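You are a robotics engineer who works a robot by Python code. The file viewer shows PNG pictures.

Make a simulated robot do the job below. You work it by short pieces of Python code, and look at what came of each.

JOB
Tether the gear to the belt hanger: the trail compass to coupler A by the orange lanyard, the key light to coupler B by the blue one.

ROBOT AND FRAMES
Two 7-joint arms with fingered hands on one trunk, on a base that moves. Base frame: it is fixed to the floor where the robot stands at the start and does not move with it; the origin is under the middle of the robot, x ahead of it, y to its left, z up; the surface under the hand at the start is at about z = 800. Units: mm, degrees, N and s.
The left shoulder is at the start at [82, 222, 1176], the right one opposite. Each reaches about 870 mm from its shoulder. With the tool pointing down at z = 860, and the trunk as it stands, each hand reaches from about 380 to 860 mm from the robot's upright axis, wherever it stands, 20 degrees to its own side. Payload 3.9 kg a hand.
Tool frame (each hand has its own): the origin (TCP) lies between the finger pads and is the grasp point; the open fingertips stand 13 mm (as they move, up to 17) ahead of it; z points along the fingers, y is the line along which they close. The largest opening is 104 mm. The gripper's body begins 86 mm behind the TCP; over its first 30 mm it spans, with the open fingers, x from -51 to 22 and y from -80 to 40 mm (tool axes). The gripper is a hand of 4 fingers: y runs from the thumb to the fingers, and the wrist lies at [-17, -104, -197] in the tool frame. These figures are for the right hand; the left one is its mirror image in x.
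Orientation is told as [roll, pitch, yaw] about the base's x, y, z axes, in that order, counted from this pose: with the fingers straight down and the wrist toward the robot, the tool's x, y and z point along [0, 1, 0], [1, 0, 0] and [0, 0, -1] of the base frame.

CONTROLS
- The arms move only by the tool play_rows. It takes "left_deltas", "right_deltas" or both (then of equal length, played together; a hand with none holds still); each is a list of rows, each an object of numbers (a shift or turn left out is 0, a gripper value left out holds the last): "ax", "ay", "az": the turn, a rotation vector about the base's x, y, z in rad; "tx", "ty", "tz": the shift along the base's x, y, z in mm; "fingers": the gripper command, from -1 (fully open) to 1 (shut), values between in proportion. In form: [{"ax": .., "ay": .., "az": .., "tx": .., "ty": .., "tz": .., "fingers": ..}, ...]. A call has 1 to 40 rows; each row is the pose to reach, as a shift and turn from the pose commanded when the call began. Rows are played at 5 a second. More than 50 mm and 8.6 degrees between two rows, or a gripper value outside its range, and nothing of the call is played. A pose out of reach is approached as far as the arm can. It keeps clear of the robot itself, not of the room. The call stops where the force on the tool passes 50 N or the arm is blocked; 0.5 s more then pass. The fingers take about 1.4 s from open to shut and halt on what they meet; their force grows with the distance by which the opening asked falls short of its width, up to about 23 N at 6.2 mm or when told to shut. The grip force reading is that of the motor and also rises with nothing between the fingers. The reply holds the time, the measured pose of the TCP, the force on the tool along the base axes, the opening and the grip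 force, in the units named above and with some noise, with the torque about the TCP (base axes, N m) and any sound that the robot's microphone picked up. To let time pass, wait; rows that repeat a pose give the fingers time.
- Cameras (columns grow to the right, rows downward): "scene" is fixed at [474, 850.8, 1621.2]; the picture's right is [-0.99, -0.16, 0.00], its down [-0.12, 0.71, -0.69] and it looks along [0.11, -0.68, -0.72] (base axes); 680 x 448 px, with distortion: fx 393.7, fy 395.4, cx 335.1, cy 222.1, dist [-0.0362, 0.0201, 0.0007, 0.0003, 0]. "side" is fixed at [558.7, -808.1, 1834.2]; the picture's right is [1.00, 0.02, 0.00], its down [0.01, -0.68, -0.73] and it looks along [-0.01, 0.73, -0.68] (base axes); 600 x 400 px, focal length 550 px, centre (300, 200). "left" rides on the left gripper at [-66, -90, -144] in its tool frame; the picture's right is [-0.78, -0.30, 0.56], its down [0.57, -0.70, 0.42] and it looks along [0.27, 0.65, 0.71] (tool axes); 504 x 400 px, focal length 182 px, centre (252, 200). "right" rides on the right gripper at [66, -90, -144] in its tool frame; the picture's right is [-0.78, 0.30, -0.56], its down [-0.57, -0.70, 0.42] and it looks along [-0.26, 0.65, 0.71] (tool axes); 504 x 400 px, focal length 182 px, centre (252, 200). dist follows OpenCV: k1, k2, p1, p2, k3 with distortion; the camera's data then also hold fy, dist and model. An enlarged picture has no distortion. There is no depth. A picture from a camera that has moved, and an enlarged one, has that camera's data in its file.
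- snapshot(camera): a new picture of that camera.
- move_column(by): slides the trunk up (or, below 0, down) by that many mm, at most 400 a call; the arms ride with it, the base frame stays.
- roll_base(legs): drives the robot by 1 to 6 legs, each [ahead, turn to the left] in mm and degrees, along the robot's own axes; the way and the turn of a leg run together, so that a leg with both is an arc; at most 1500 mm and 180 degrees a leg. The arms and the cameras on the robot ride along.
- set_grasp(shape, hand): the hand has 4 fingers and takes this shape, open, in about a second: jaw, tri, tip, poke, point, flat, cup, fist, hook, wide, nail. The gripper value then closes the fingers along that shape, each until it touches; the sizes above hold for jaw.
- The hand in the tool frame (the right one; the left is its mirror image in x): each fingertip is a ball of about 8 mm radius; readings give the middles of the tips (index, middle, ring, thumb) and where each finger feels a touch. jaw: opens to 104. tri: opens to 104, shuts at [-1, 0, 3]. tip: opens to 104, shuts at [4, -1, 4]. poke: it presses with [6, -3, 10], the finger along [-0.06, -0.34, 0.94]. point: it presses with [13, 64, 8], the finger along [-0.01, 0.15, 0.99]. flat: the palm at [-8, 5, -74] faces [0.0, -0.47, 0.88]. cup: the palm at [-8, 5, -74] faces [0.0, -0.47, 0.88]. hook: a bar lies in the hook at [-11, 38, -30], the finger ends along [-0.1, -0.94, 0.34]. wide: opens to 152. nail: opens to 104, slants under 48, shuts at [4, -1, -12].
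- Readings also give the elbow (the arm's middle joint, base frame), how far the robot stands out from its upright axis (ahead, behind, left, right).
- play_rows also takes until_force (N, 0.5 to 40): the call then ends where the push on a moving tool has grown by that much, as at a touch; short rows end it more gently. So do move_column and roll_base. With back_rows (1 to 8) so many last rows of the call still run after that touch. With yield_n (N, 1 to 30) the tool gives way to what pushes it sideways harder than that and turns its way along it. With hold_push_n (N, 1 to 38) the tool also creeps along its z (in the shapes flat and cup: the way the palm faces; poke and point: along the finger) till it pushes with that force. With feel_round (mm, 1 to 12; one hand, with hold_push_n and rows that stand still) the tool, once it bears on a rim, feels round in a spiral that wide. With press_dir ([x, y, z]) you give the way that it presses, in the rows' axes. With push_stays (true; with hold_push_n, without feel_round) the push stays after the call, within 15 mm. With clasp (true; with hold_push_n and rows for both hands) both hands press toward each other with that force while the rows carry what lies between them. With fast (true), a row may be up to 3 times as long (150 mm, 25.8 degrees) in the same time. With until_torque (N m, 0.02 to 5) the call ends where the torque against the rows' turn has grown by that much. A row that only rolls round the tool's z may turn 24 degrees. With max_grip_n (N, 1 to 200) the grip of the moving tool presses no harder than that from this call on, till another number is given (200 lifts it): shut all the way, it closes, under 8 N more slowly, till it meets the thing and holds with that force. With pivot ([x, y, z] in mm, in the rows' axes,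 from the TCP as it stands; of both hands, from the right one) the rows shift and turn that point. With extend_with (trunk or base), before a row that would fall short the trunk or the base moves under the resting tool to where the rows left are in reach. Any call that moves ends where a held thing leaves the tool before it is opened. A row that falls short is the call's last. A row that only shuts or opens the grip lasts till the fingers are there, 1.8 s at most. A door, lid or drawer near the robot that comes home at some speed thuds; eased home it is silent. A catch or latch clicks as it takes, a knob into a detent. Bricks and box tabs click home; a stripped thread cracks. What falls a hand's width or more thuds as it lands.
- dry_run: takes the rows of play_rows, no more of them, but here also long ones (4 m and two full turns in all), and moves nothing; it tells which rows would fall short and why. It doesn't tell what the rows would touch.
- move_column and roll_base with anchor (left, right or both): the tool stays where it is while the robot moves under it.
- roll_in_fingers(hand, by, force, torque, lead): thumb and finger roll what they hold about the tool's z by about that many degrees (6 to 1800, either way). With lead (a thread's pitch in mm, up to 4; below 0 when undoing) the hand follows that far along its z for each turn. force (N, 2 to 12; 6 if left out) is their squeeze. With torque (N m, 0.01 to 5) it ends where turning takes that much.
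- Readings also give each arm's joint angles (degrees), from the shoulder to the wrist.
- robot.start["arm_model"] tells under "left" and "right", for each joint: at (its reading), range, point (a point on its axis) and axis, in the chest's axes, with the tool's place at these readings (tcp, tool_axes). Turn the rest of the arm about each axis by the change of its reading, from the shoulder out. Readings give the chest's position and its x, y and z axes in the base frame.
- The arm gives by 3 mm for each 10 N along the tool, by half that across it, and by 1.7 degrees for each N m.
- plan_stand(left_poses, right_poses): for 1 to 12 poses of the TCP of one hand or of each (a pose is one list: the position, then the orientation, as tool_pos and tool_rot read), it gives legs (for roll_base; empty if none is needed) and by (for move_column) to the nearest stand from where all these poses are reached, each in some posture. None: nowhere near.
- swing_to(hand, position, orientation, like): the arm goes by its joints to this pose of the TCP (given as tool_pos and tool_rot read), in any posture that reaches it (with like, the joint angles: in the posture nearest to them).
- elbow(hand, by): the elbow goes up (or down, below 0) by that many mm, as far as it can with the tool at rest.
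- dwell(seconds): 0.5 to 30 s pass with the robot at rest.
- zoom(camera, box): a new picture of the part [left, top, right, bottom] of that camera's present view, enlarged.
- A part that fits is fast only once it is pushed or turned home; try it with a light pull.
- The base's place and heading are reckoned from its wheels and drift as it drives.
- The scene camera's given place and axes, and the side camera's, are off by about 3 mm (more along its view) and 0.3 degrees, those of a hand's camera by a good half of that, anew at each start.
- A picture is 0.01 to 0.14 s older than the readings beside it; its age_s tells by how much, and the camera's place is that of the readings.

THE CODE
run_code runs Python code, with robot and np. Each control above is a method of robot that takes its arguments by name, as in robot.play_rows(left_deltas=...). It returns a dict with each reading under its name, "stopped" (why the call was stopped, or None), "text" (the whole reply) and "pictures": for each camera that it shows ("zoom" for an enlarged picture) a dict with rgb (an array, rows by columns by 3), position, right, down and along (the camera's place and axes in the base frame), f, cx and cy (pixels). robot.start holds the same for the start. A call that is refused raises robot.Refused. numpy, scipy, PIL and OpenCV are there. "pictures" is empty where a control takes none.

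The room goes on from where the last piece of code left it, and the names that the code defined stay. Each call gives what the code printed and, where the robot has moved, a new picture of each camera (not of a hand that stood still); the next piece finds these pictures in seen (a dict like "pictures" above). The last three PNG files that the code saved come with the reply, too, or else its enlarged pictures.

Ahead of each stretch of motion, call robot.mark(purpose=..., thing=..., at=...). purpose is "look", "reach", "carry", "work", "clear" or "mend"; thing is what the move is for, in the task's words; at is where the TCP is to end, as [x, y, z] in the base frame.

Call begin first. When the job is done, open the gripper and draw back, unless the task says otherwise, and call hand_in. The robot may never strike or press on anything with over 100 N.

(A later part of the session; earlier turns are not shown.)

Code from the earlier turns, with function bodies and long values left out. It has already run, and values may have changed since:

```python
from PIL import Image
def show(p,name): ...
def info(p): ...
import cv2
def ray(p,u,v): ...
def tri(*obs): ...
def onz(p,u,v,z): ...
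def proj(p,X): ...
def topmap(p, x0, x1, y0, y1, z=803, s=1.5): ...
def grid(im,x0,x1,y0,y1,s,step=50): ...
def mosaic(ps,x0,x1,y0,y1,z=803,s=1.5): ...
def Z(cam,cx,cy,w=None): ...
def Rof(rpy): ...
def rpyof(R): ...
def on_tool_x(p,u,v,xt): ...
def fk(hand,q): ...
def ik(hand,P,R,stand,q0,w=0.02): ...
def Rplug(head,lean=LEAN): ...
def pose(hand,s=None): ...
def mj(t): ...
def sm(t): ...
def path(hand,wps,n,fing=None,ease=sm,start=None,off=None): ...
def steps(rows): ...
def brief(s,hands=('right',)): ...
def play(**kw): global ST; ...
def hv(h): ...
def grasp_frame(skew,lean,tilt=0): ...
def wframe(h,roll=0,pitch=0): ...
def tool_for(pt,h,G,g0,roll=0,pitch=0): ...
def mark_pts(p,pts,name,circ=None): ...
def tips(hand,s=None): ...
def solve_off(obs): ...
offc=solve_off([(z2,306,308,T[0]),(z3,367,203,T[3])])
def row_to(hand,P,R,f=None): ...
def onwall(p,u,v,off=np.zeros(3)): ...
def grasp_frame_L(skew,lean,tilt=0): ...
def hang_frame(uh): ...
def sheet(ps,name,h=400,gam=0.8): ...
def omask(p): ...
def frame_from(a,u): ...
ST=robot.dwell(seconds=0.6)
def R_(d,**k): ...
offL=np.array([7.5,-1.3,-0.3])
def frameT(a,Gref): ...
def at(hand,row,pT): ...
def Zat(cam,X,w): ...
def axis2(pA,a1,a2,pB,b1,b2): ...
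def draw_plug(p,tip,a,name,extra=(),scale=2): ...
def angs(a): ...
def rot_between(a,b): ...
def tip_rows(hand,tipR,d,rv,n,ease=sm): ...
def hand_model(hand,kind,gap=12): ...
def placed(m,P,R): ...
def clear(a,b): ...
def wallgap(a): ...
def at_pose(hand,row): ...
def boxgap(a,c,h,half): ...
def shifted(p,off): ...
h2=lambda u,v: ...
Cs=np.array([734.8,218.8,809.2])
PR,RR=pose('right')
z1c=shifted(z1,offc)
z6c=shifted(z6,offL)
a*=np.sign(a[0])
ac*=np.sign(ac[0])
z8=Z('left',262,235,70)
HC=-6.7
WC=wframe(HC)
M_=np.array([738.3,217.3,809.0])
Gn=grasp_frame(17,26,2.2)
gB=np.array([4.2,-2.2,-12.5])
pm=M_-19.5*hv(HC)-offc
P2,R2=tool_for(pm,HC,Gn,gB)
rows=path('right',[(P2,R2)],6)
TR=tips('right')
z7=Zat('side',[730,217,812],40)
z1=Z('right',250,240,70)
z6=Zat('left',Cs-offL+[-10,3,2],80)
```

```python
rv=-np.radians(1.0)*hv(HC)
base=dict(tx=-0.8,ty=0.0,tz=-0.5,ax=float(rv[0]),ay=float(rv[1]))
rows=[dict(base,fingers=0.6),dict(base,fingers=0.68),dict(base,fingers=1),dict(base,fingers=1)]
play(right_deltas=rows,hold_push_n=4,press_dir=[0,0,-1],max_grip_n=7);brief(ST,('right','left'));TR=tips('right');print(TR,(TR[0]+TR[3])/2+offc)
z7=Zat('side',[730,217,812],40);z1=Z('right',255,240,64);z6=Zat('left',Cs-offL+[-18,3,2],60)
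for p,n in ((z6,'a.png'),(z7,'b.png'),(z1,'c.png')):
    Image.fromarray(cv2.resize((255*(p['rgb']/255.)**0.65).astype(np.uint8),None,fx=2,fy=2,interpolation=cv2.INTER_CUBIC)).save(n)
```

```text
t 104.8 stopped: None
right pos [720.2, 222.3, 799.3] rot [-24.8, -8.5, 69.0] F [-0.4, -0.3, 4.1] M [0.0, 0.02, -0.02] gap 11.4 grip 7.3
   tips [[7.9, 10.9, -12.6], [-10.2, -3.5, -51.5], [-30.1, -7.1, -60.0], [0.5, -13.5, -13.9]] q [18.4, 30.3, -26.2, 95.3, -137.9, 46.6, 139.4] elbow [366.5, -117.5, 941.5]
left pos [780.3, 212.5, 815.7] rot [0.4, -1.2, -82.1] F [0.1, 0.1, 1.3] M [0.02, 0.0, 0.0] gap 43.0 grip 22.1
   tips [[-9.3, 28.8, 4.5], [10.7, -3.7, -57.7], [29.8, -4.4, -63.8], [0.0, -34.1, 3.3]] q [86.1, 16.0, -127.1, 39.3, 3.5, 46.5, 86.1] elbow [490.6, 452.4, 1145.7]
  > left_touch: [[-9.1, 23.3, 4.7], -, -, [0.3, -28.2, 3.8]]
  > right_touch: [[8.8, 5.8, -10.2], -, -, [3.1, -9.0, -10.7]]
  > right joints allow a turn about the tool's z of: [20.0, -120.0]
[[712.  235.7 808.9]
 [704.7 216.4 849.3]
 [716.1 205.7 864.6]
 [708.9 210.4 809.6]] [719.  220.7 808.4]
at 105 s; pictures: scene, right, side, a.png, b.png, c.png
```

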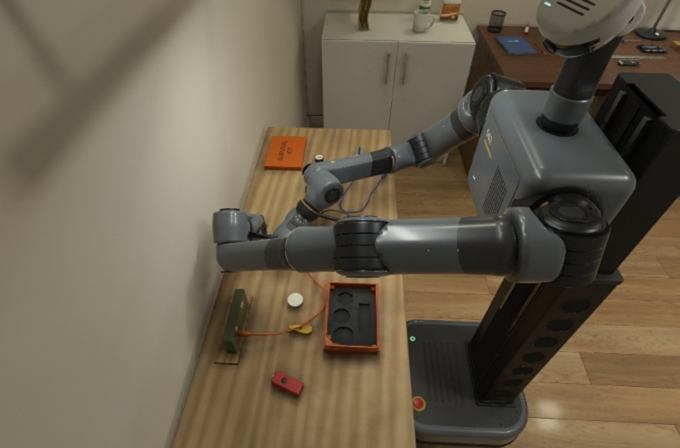

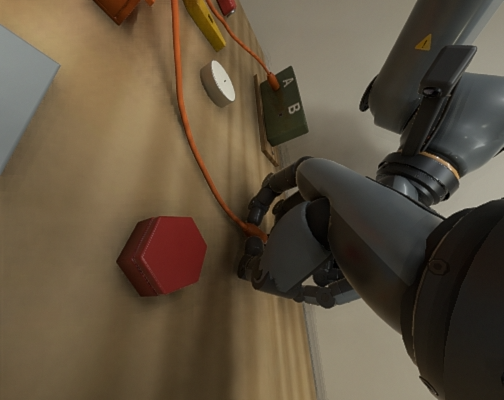

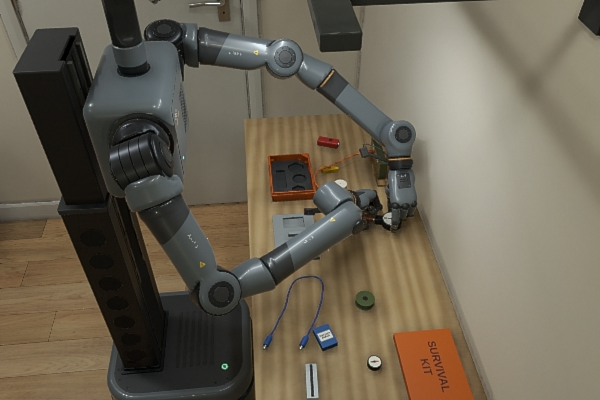

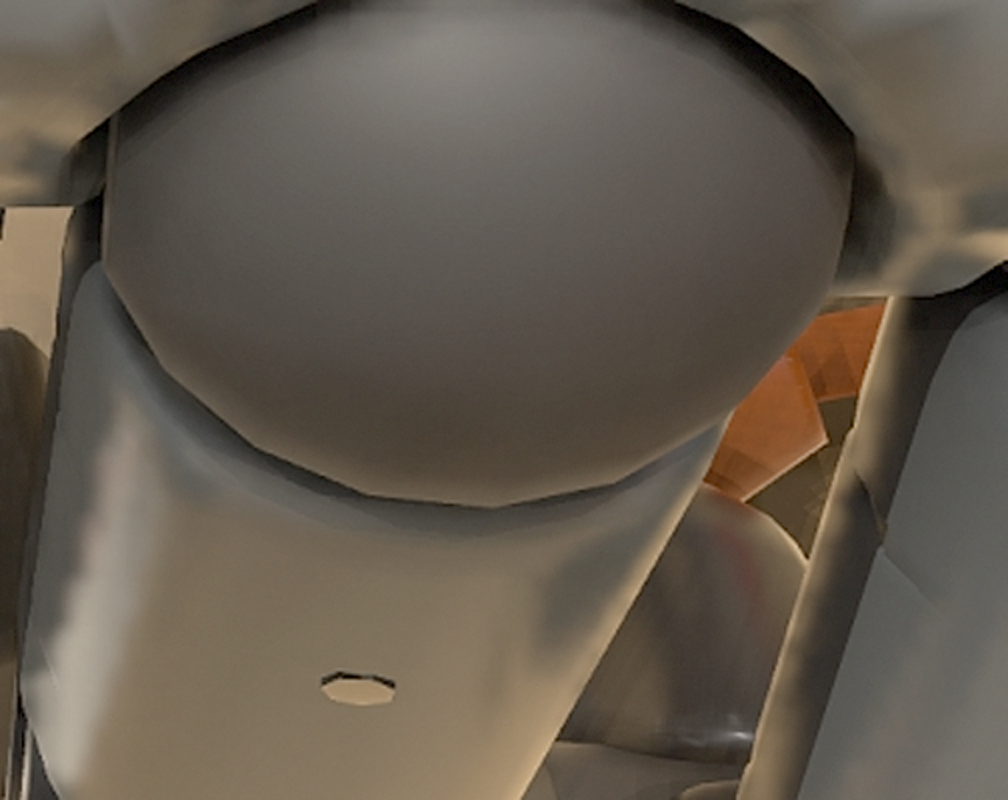

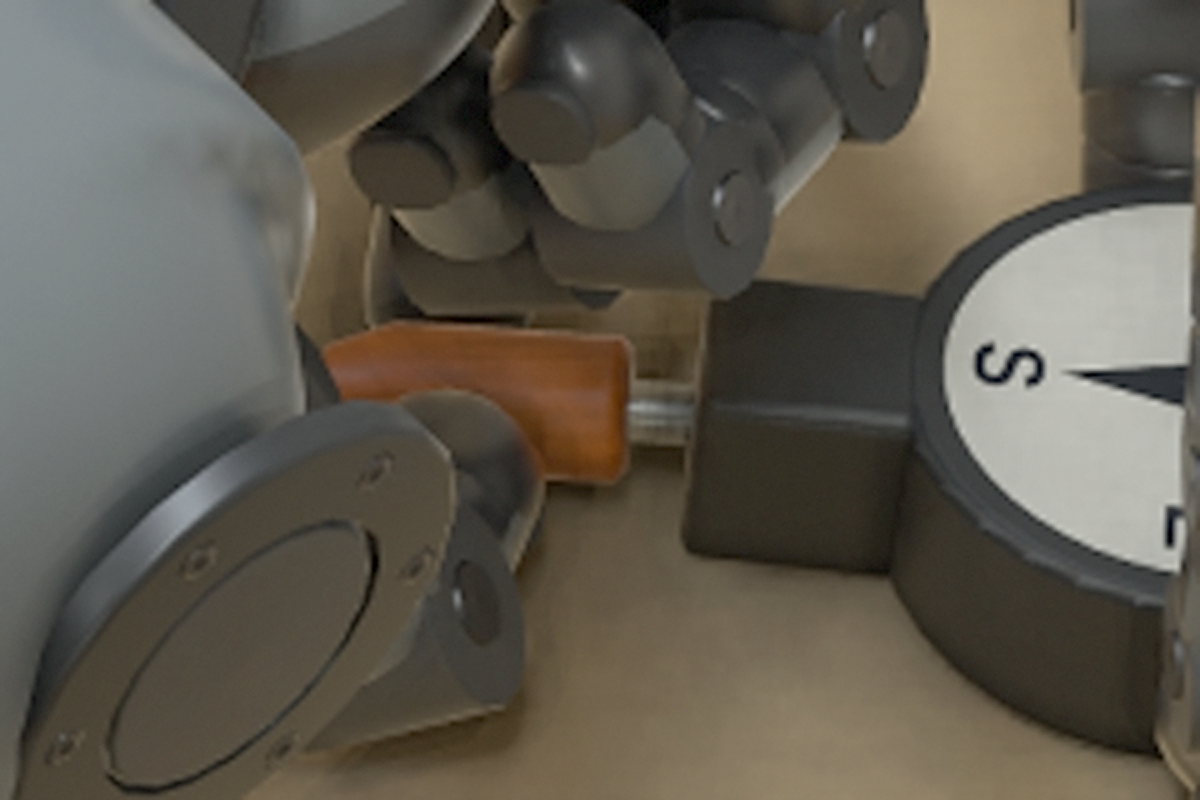

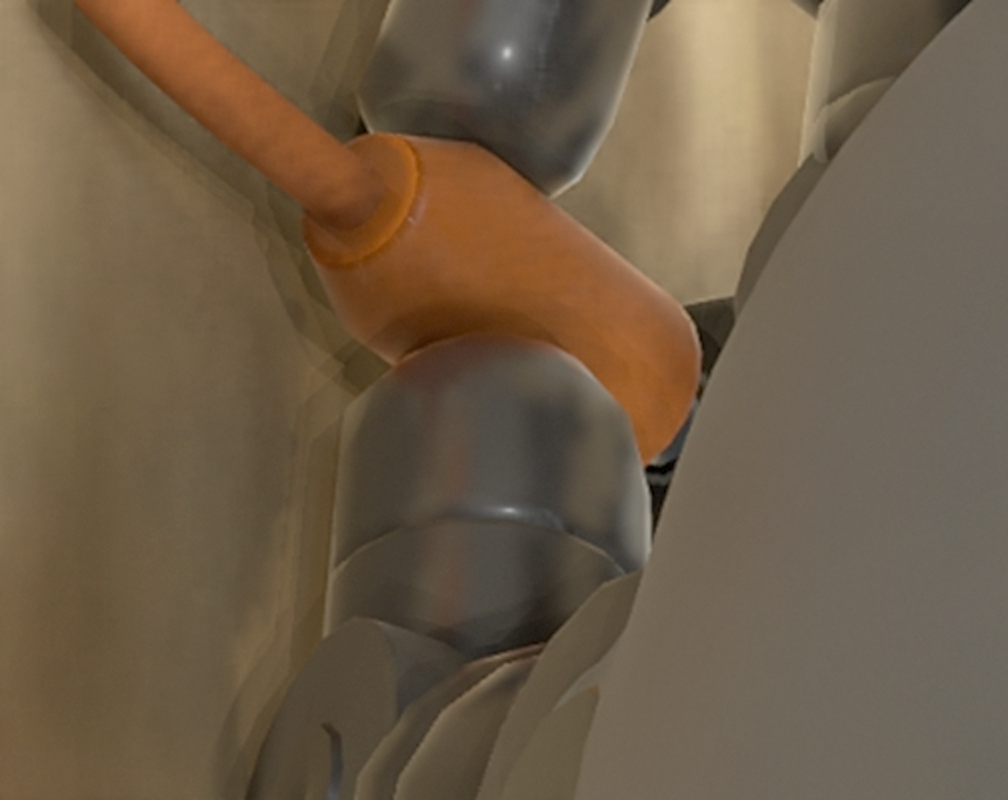

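```python
mid=(TR[0]+TR[3])/2
rv=np.radians(3)*np.array([0,0,1.])+np.radians(2.5)*WC[:,1]
rows=tip_rows('right',mid,-1.1*WC[:,1]-1.0*hv(HC)+[0,0,1.9+1.5],rv,3,ease=lambda t:t)
play(right_deltas=rows);brief(ST,('right','left'));TR=tips('right');print(TR,(TR[0]+TR[3])/2+offc)
z7=Zat('side',[730,217,812],40);z1=Z('right',255,240,64);z6=Zat('left',Cs-offL+[-18,3,2],60)
for p,n in ((z7,'b.png'),(z1,'c.png')):
    Image.fromarray(cv2.resize((255*(p['rgb']/255.)**0.65).astype(np.uint8),None,fx=2,fy=2,interpolation=cv2.INTER_CUBIC)).save(n)
```

```text
t 105.9 stopped: None
right pos [718.0, 222.2, 799.8] rot [-22.4, -7.4, 71.5] F [0.3, 0.2, 0.2] M [-0.02, -0.04, 0.03] gap 8.8 grip 2.9
   tips [[7.3, 10.8, -11.6], [-10.9, -2.8, -55.7], [-29.3, -4.7, -63.1], [0.0, -12.6, -13.6]] q [20.1, 31.2, -26.5, 93.3, -132.1, 48.5, 135.5] elbow [373.5, -118.6, 947.1]
left pos [780.6, 212.6, 815.7] rot [0.4, -1.2, -82.1] F [-0.9, 0.8, -0.5] M [-0.02, 0.0, 0.02] gap 43.0 grip 22.2
   tips [[-9.3, 28.8, 4.5], [10.7, -3.7, -57.7], [29.8, -4.4, -63.8], [0.0, -34.1, 3.3]] q [86.2, 16.0, -127.1, 39.3, 3.5, 46.5, 86.1] elbow [490.7, 451.5, 1147.8]
  > left_touch: [[-9.2, 24.3, 4.6], -, -, [-0.9, -28.7, 2.3]]
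  > right_touch: [[7.3, 6.4, -12.5], -, -, [2.2, -5.8, -12.8]]
  > right joints allow a turn about the tool's z of: [30.0, -110.0]
[[710.5 234.9 809.1]
 [704.3 216.3 854.6]
 [716.6 208.3 868.1]
 [708.6 210.5 810.6]] [718.1 220.4 808.9]
at 106 s; pictures: scene, side, b.png, c.png
```

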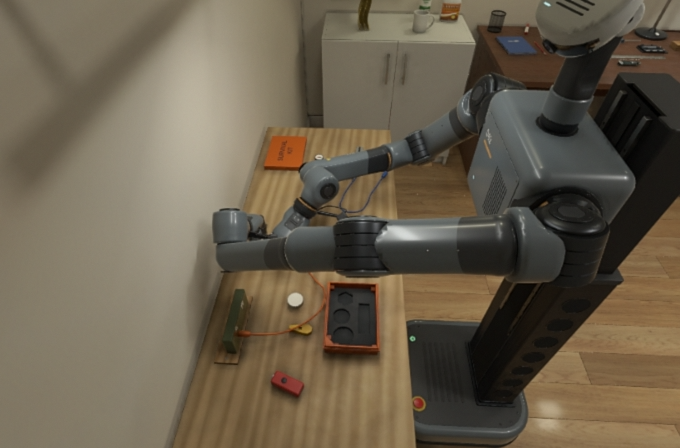

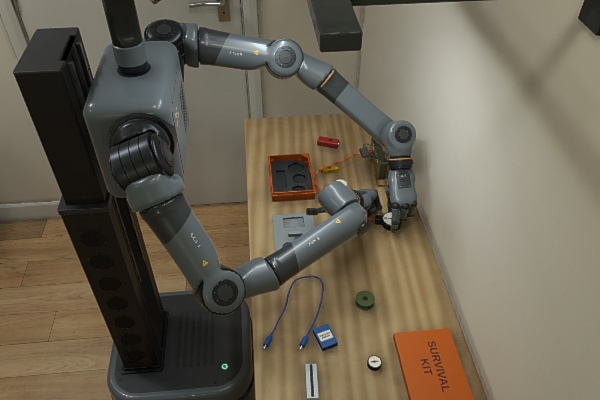

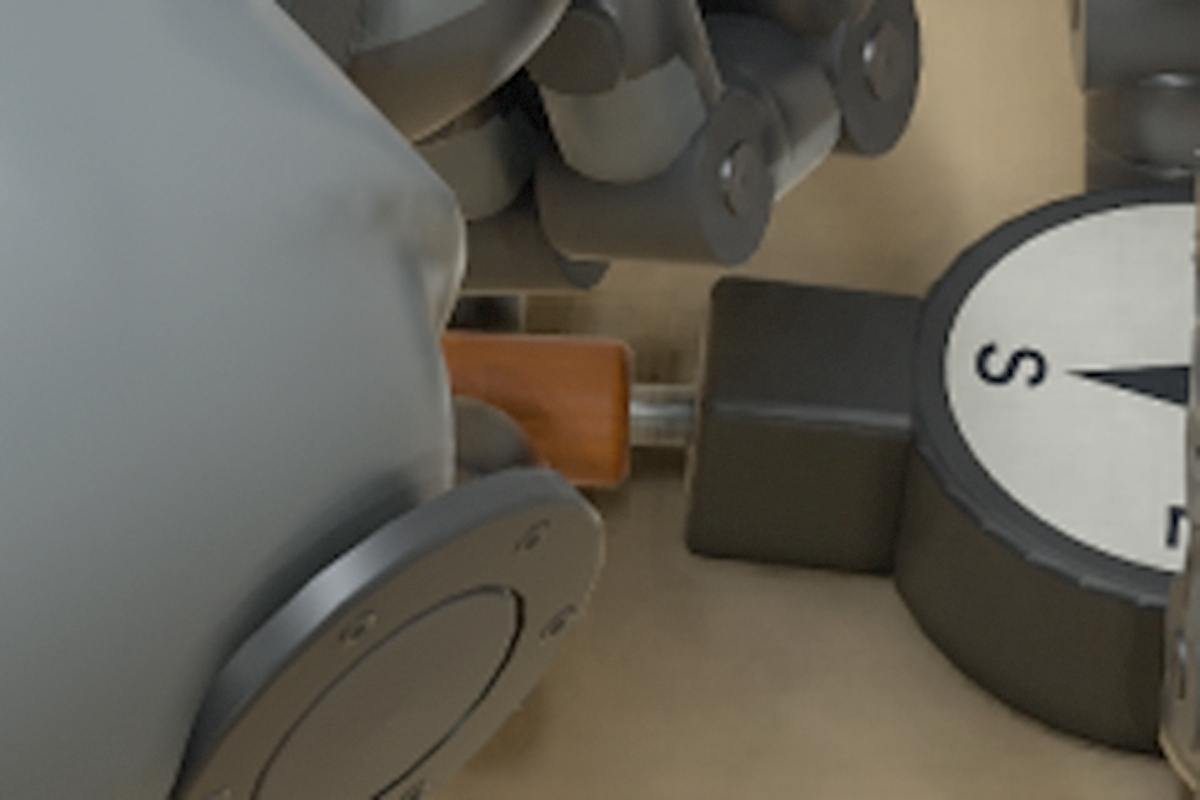

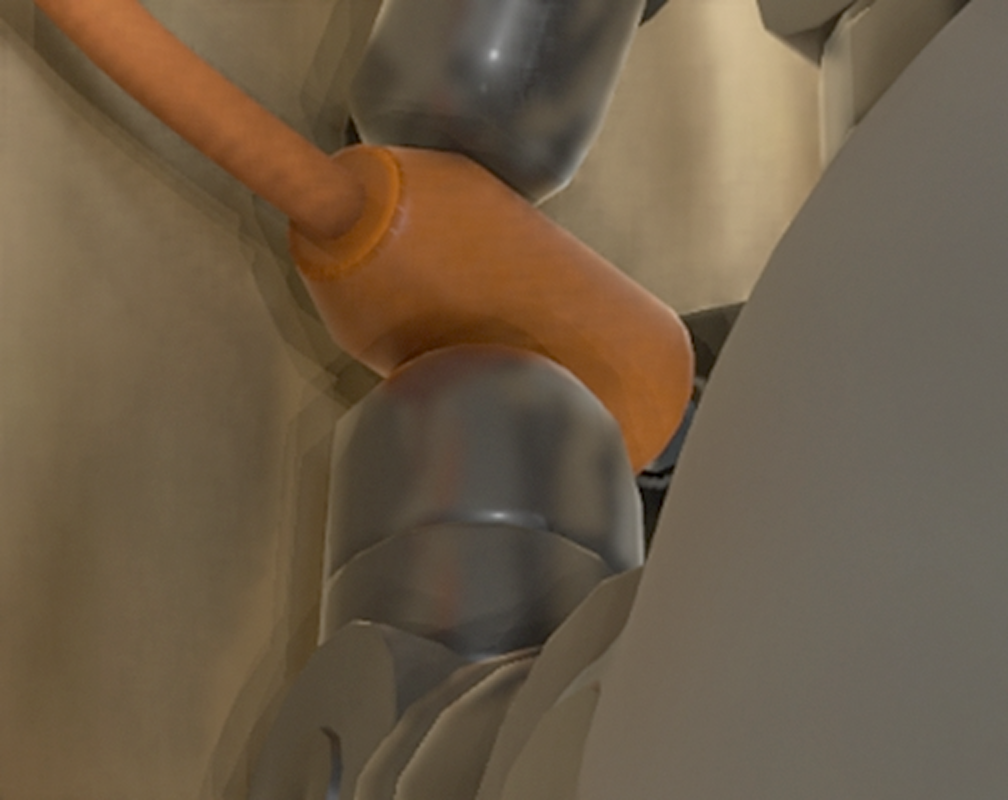

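```python
rows=[dict(tz=0.9,fingers=1),dict(tz=1.7,fingers=1),dict(tz=1.7,fingers=1)]
play(right_deltas=rows,max_grip_n=19);brief(ST,('right','left'));TR=tips('right');print(TR,(TR[0]+TR[3])/2+offc)
z7=Zat('side',[730,217,812],40);z1=Z('right',255,240,64)
for p,n in ((z7,'b.png'),(z1,'c.png')):
    Image.fromarray(cv2.resize((255*(p['rgb']/255.)**0.65).astype(np.uint8),None,fx=2,fy=2,interpolation=cv2.INTER_CUBIC)).save(n)
```

```text
t 106.6 stopped: None
right pos [717.3, 222.0, 800.0] rot [-22.4, -7.4, 71.5] F [0.1, -0.3, -0.3] M [-0.02, 0.0, 0.01] gap 8.8 grip 8.3
   tips [[7.3, 10.8, -11.6], [-10.9, -2.8, -55.7], [-29.3, -4.7, -63.1], [0.2, -12.7, -14.4]] q [20.0, 31.3, -26.4, 93.6, -132.1, 48.6, 135.6] elbow [376.0, -120.7, 946.1]
left pos [780.4, 212.5, 815.7] rot [0.3, -1.3, -82.2] F [-0.2, 0.6, 0.2] M [0.02, -0.01, -0.03] gap 43.2 grip 21.9
   tips [[-9.3, 28.8, 4.5], [10.7, -3.7, -57.7], [29.8, -4.4, -63.8], [0.0, -34.1, 3.3]] q [86.2, 16.0, -127.1, 39.4, 3.5, 46.5, 86.1] elbow [490.7, 451.5, 1147.8]
  > left_touch: [[-9.0, 24.2, 3.6], -, -, [-0.3, -27.5, 3.2]]
  > right_touch: [[7.1, 6.4, -11.6], -, -, [1.2, -6.1, -13.2]]
  > right joints allow a turn about the tool's z of: [30.0, -110.0]
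[[709.8 234.7 809.3]
 [703.6 216.1 854.8]
 [715.9 208.1 868.3]
 [707.4 210.2 811.5]] [717.2 220.2 809.5]
at 107 s; pictures: scene, side, b.png, c.png
```

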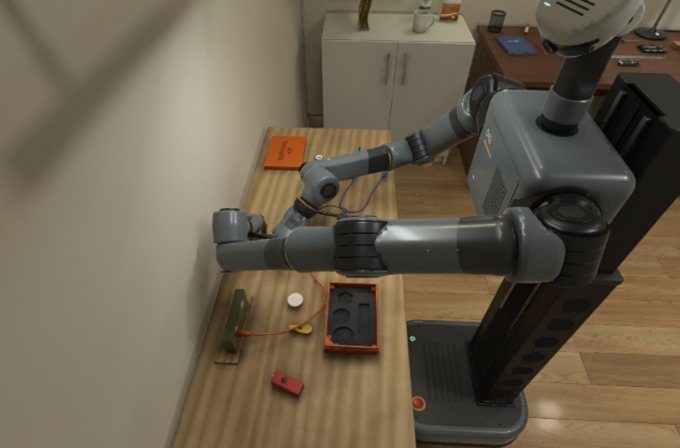

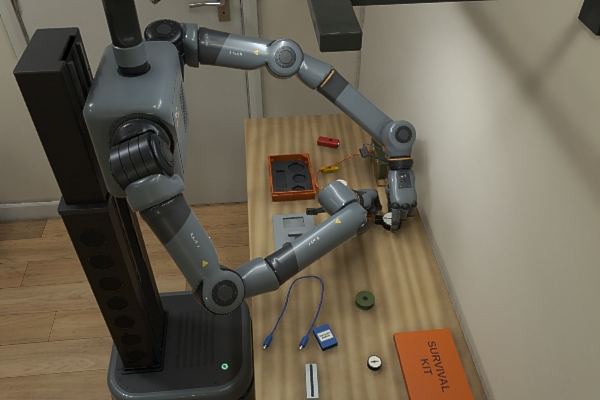

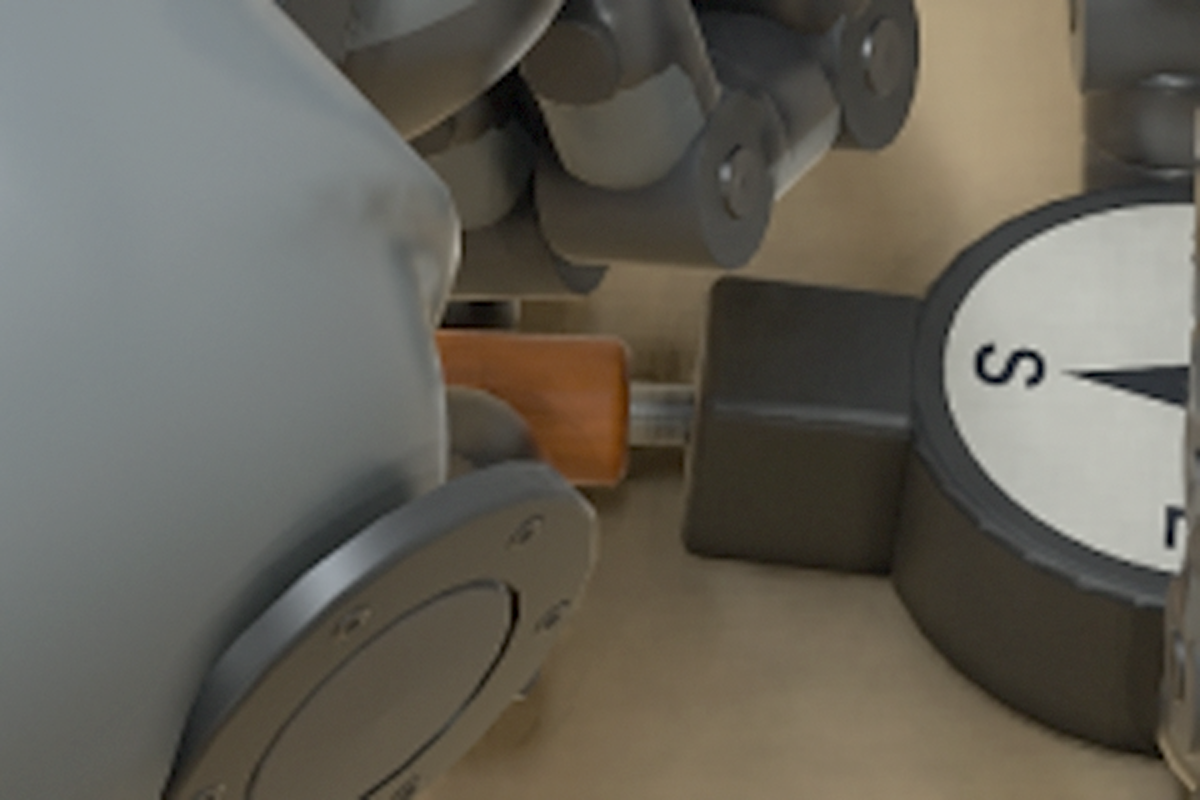

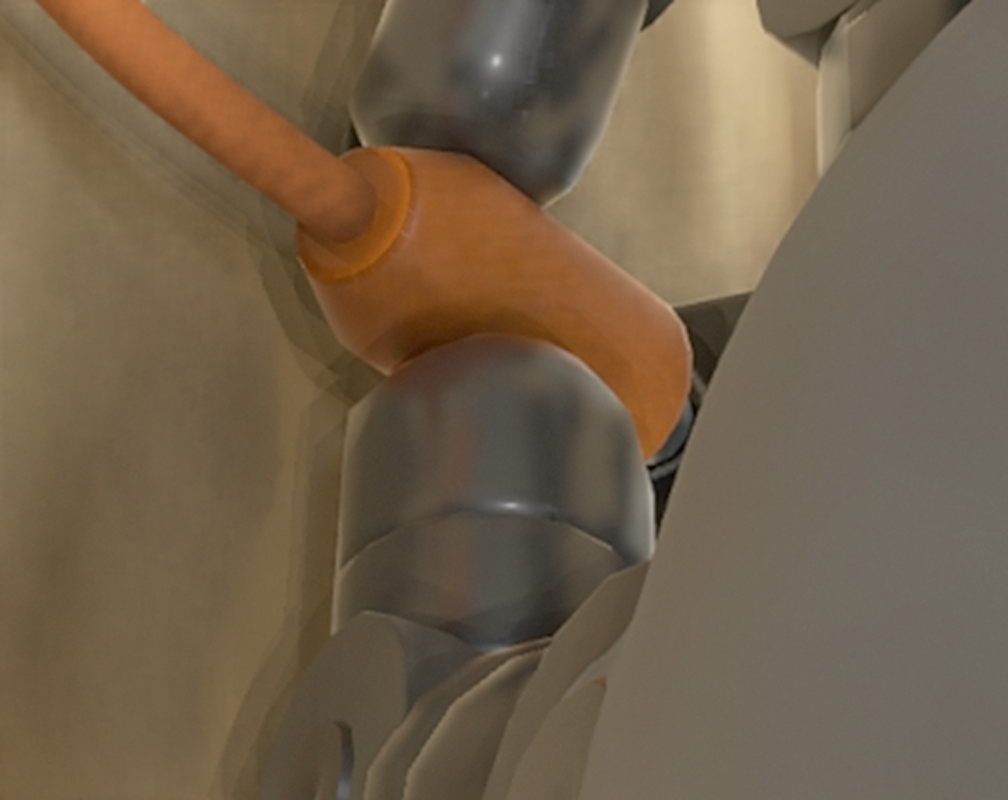

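```python
z1c=shifted(z1,offc)
a=axis2(z7,h2(690,416),h2(450,402.5),z1c,h2(643,420),h2(357,213));a*=np.sign(a[0]);print('plug',angs(a))
for hh,pp in ((-6.7,0),(-6.7,2),(-8,2)):
    v=wframe(hh,0,pp)[:,0];p1=proj(z7,M_);p2=proj(z7,M_-25*v);q1=proj(z1c,M_);q2=proj(z1c,M_-33*v)
    print(hh,pp,'side slope',np.degrees(np.arctan2(*(p1-p2)[::-1])).round(1),'right cam vec',((q1-q2)*2).round(0))
```

```text
plug [-8.9  5.3]
-6.7 0 side slope 5.4 right cam vec [289. 233.]
-6.7 2 side slope 4.0 right cam vec [306. 229.]
-8 2 side slope 4.9 right cam vec [304. 241.]
at 107 s; pictures: none, as the robot has not moved
```

```python
robot.mark(purpose='work',thing='orange lanyard into trail compass',at=[726,221,802])
rows=[dict(tz=1.0),dict(tz=1.5)]
for s in np.arange(2,24.1,2): rows.append(dict(tx=float(s*hv(HC)[0]),ty=float(s*hv(HC)[1]),tz=1.4))
play(right_deltas=rows,until_force=16);brief(ST,('right','left'));TR=tips('right');print(TR,(TR[0]+TR[3])/2+offc)
z7=Zat('side',[740,217,812],44);z1=Z('right',255,240,64)
for p,n in ((z7,'b.png'),(z1,'c.png')):
    Image.fromarray(cv2.resize((255*(p['rgb']/255.)**0.65).astype(np.uint8),None,fx=2,fy=2,interpolation=cv2.INTER_CUBIC)).save(n)
```

```text
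t 109.7 stopped: stopped in row 13 (right hand): the force on the tool changed by as much as was asked; the commanded pose now lies on the row's line, as far along as the tool got
right pos [728.4, 221.7, 801.2] rot [-22.4, -7.4, 71.6] F [-6.0, -0.3, 0.1] M [0.0, -0.07, 0.01] gap 8.4 grip 18.8
   tips [[8.1, 10.4, -12.5], [-10.5, -2.9, -57.3], [-29.8, -5.4, -63.6], [-0.7, -11.0, -14.8]] q [21.3, 30.8, -26.2, 91.2, -131.0, 48.3, 134.1] elbow [383.6, -113.4, 949.1]
left pos [788.9, 214.1, 818.3] rot [1.3, -1.5, -81.6] F [6.5, 1.2, -0.7] M [-0.01, -0.02, -0.01] gap 42.8 grip 22.0
   tips [[-9.3, 28.8, 4.5], [10.7, -3.7, -57.7], [29.8, -4.4, -63.8], [0.0, -34.1, 3.3]] q [86.0, 15.7, -127.0, 38.0, 3.7, 46.3, 85.9] elbow [489.6, 450.6, 1145.4]
  > left_touch: [[-9.2, 23.5, 4.0], -, -, [-0.5, -28.1, 2.7]]
  > right_touch: [[5.6, 6.0, -10.2], -, -, [0.7, -5.8, -13.0]]
  > right joints allow a turn about the tool's z of: [30.0, -110.0]
  > stopped in row 13 (right hand): the force on the tool changed by as much as was asked; the commanded pose now lies on the row's line, as far along as the tool got
[[719.7 234.3 810.9]
 [713.7 215.8 857.3]
 [727.  207.  870.1]
 [719.7 211.2 813.6]] [728.3 220.5 811.4]
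at 110 s; pictures: scene, right, left, side, b.png, c.png
```

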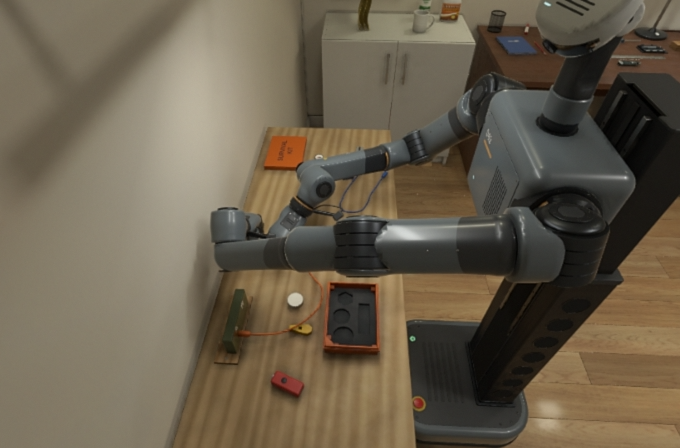

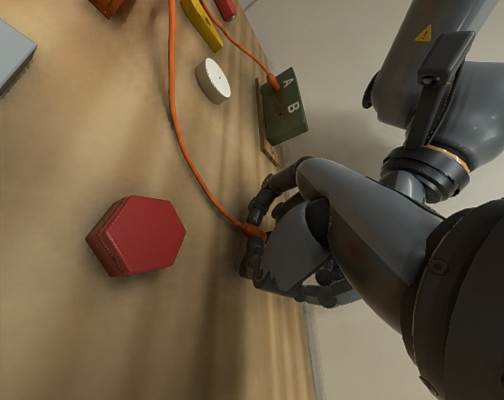

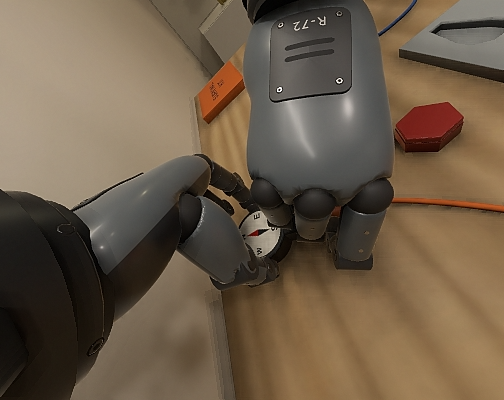

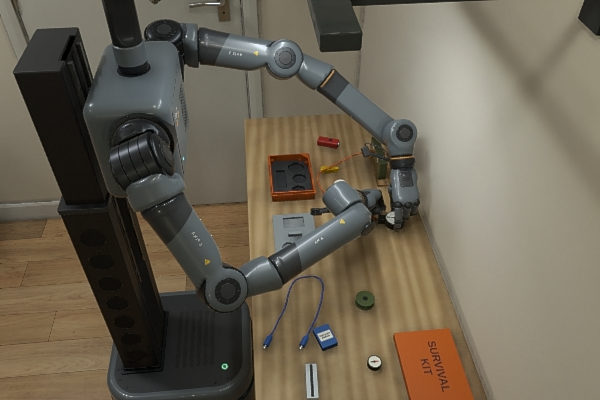

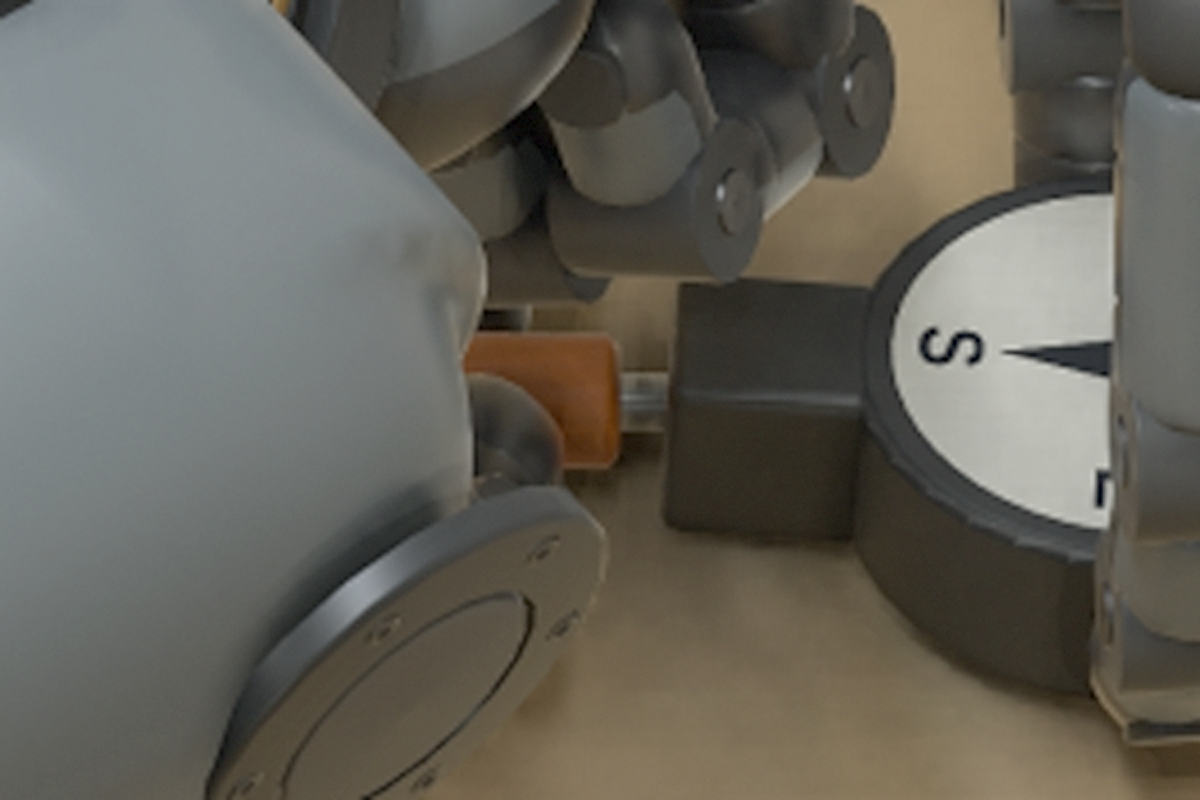

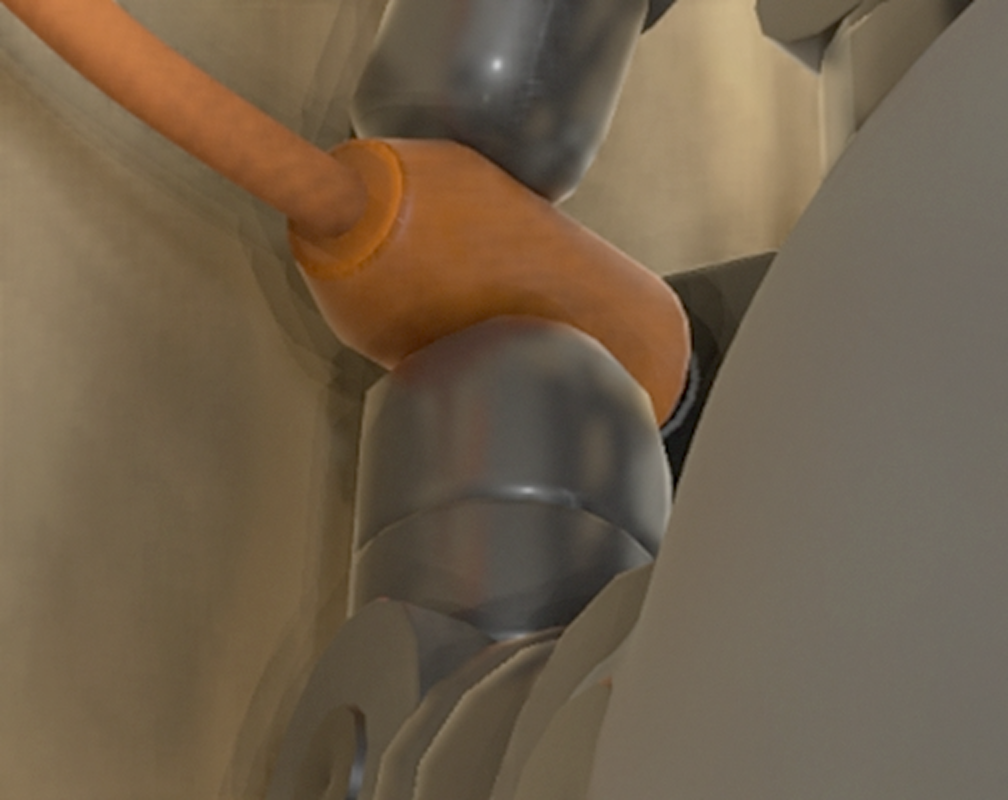

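```python
z8=Z('left',268,235,70);z9=Z('left',335,212,50);z7=Zat('side',[748,217,812],36)
for p,n in ((z8,'a.png'),(z7,'b.png'),(z9,'c.png')):
    Image.fromarray(cv2.resize((255*(p['rgb']/255.)**0.6).astype(np.uint8),None,fx=2,fy=2,interpolation=cv2.INTER_CUBIC)).save(n)
```

```text
at 110 s; pictures: a.png, b.png, c.png
```

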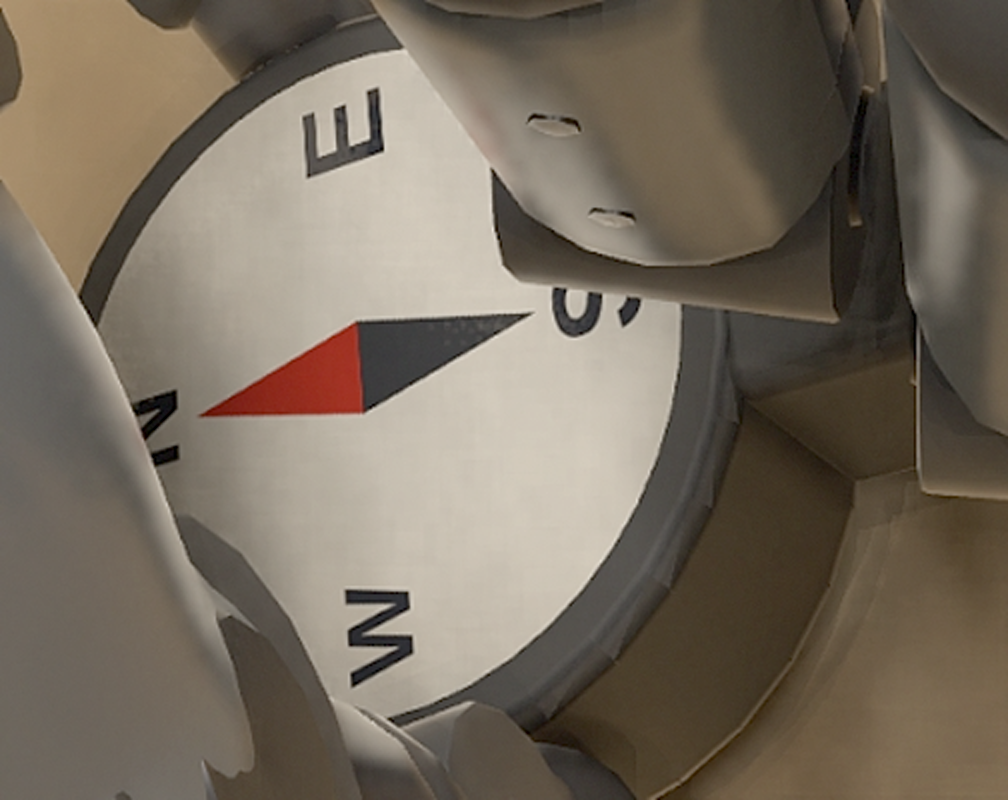

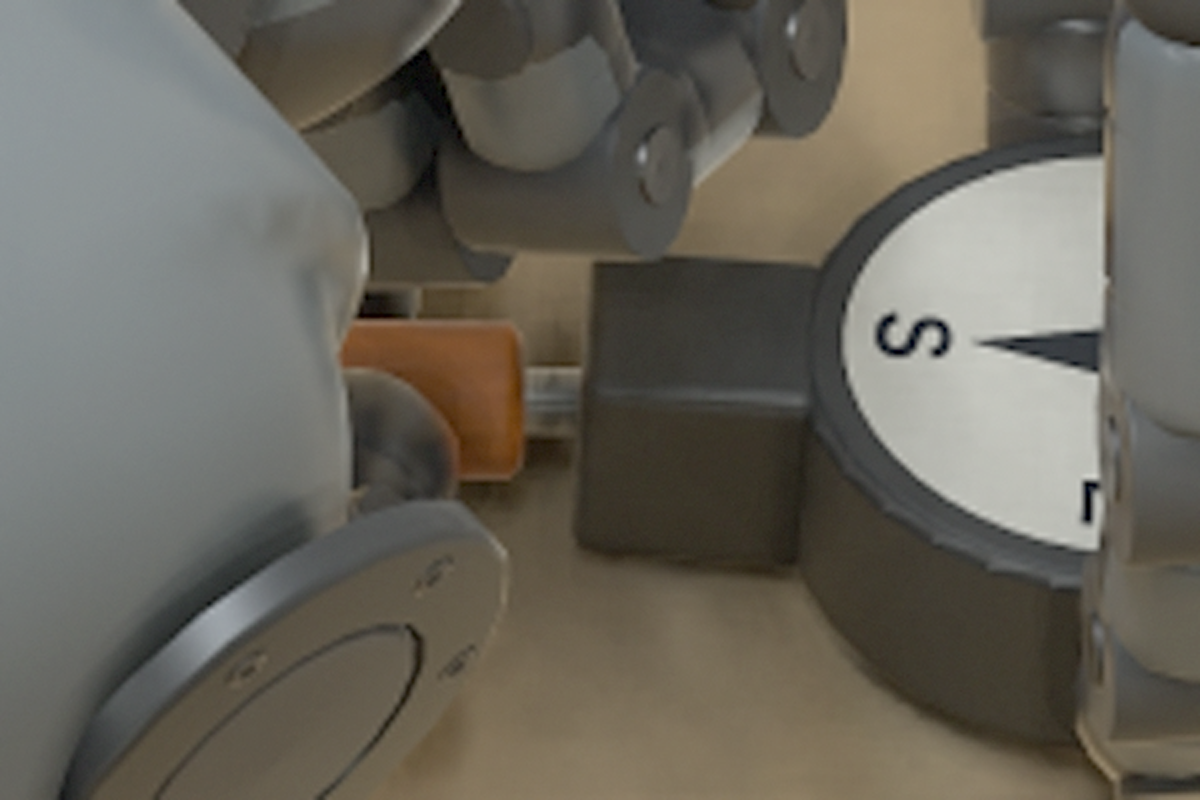

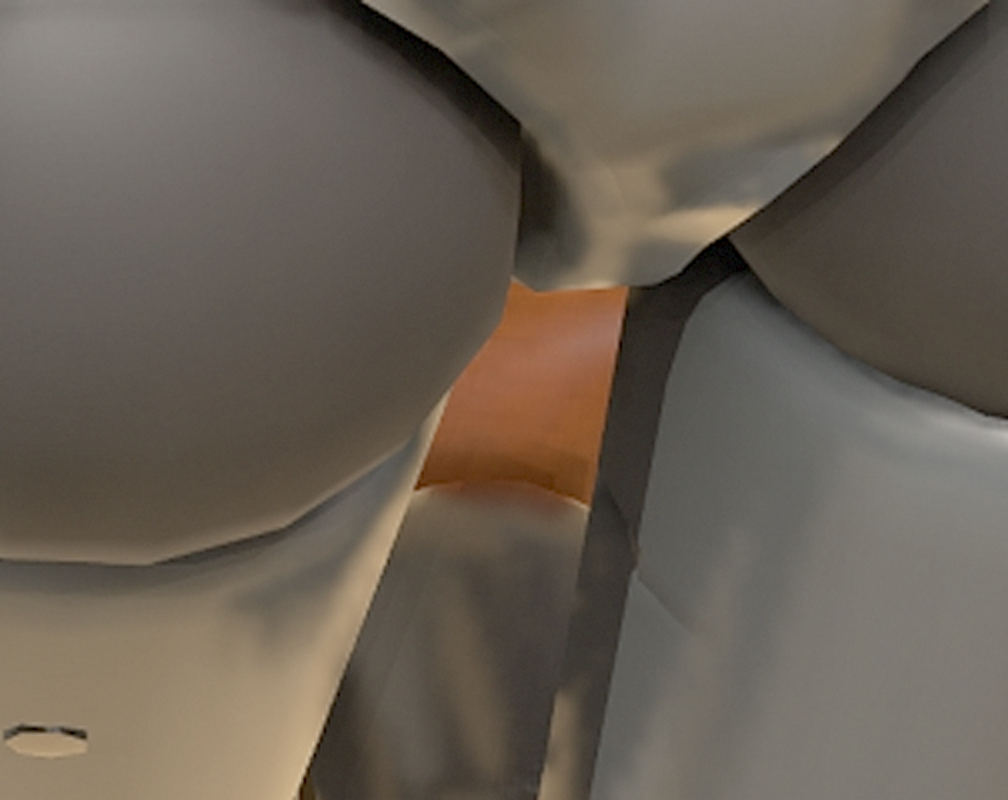

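```python
z8c=shifted(z8,offL);z1c=shifted(z1,offc)
ac=axis2(z8c,h2(198,415),h2(535,313),z7,h2(600,393),h2(805,401));ac*=np.sign(ac[0]);print('compass',angs(ac))
ac2=axis2(z8c,h2(198,415),h2(535,313),z7,h2(585,554),h2(790,567));ac2*=np.sign(ac2[0]);print('compass',angs(ac2))
a=axis2(z7,h2(505,323),h2(358,320),z1c,h2(640,375),h2(347,208));a*=np.sign(a[0]);print('plug',angs(a))
M2=onz(z7,*h2(582,405),809);print(M2)
for hh,pp in ((-6,4),(-4,4),(-4,2),(-2,2),(-2,0),(-6,6)):
    v=wframe(hh,0,pp)[:,0];p1=proj(z7,M2);p2=proj(z7,M2-25*v);q1=proj(z1c,M2);q2=proj(z1c,M2-32*v)
    print(hh,pp,'side slope',np.degrees(np.arctan2(*(p1-p2)[::-1])).round(1),'right cam vec',((q1-q2)*2).round(0))
print(tri((z8c,*h2(535,313)),(z7,*h2(972,343))))
TL=tips('left');print((TL[0]+TL[3])/2+offL)
```

```text
compass [-7.4  5.1]
compass [-8.   3.9]
plug [ 3.8 -4.4]
[747.1 219.4 809. ]
-6 4 side slope 2.1 right cam vec [313. 216.]
-4 4 side slope 0.7 right cam vec [314. 198.]
-4 2 side slope 2.1 right cam vec [299. 202.]
-2 2 side slope 0.7 right cam vec [300. 184.]
-2 0 side slope 2.1 right cam vec [284. 188.]
-6 6 side slope 0.7 right cam vec [328. 211.]
(array([776.7, 214.9, 820.8]), array([0.7, 0.7]))
[791.5 214.7 813.9]
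at 110 s; pictures: none, as the robot has not moved
```

```python
HC=-7.3;WC=wframe(HC)
n=6
lr=[dict(tz=-3.6*min(1,(k+1)/3)) for k in range(n)]
rr=[R_(WC[:,1]*3.6*min(1,(k+1)/5)) for k in range(n)]
play(left_deltas=lr,right_deltas=rr);brief(ST,('right','left'));TR=tips('right');TL=tips('left');print((TR[0]+TR[3])/2+offc,(TL[0]+TL[3])/2+offL)
def look3():
    global z8,z7,z1
    z8=Z('left',268,235,70);z7=Zat('side',[748,217,812],36);z1=Z('right',255,240,64)
    for p,n in ((z8,'a.png'),(z7,'b.png'),(z1,'c.png')):
        Image.fromarray(cv2.resize((255*(p['rgb']/255.)**0.6).astype(np.uint8),None,fx=2,fy=2,interpolation=cv2.INTER_CUBIC)).save(n)
look3()
```

```text
t 111.0 stopped: None
right pos [728.2, 223.6, 800.2] rot [-22.5, -7.3, 71.5] F [-6.1, -1.8, -0.9] M [0.0, -0.03, -0.01] gap 8.3 grip 19.1
   tips [[8.1, 10.4, -12.5], [-10.5, -2.9, -57.3], [-29.8, -5.4, -63.6], [-0.1, -11.0, -13.8]] q [21.6, 30.5, -26.3, 91.1, -131.4, 48.6, 134.4] elbow [382.4, -113.9, 947.5]
left pos [789.2, 215.6, 814.4] rot [1.4, -1.4, -81.8] F [6.5, 2.0, 1.2] M [0.05, 0.0, -0.16] gap 42.8 grip 21.9
   tips [[-9.1, 27.9, 3.5], [10.7, -3.7, -57.7], [29.8, -4.4, -63.8], [0.0, -34.1, 3.3]] q [85.5, 15.2, -127.2, 36.9, 3.8, 46.7, 85.6] elbow [486.6, 448.6, 1143.6]
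  > left_touch: [[-9.5, 24.6, 4.3], -, -, [0.2, -27.7, 2.7]]
  > right_touch: [[5.7, 6.2, -9.7], -, -, [0.6, -4.9, -12.0]]
  > left joints allow a turn about the tool's z of: [0.0, -60.0]
  > right joints allow a turn about the tool's z of: [30.0, -100.0]
[728.  222.5 809.8] [791.9 216.6 810.5]
at 111 s; pictures: scene, left, side, a.png, b.png, c.png
```

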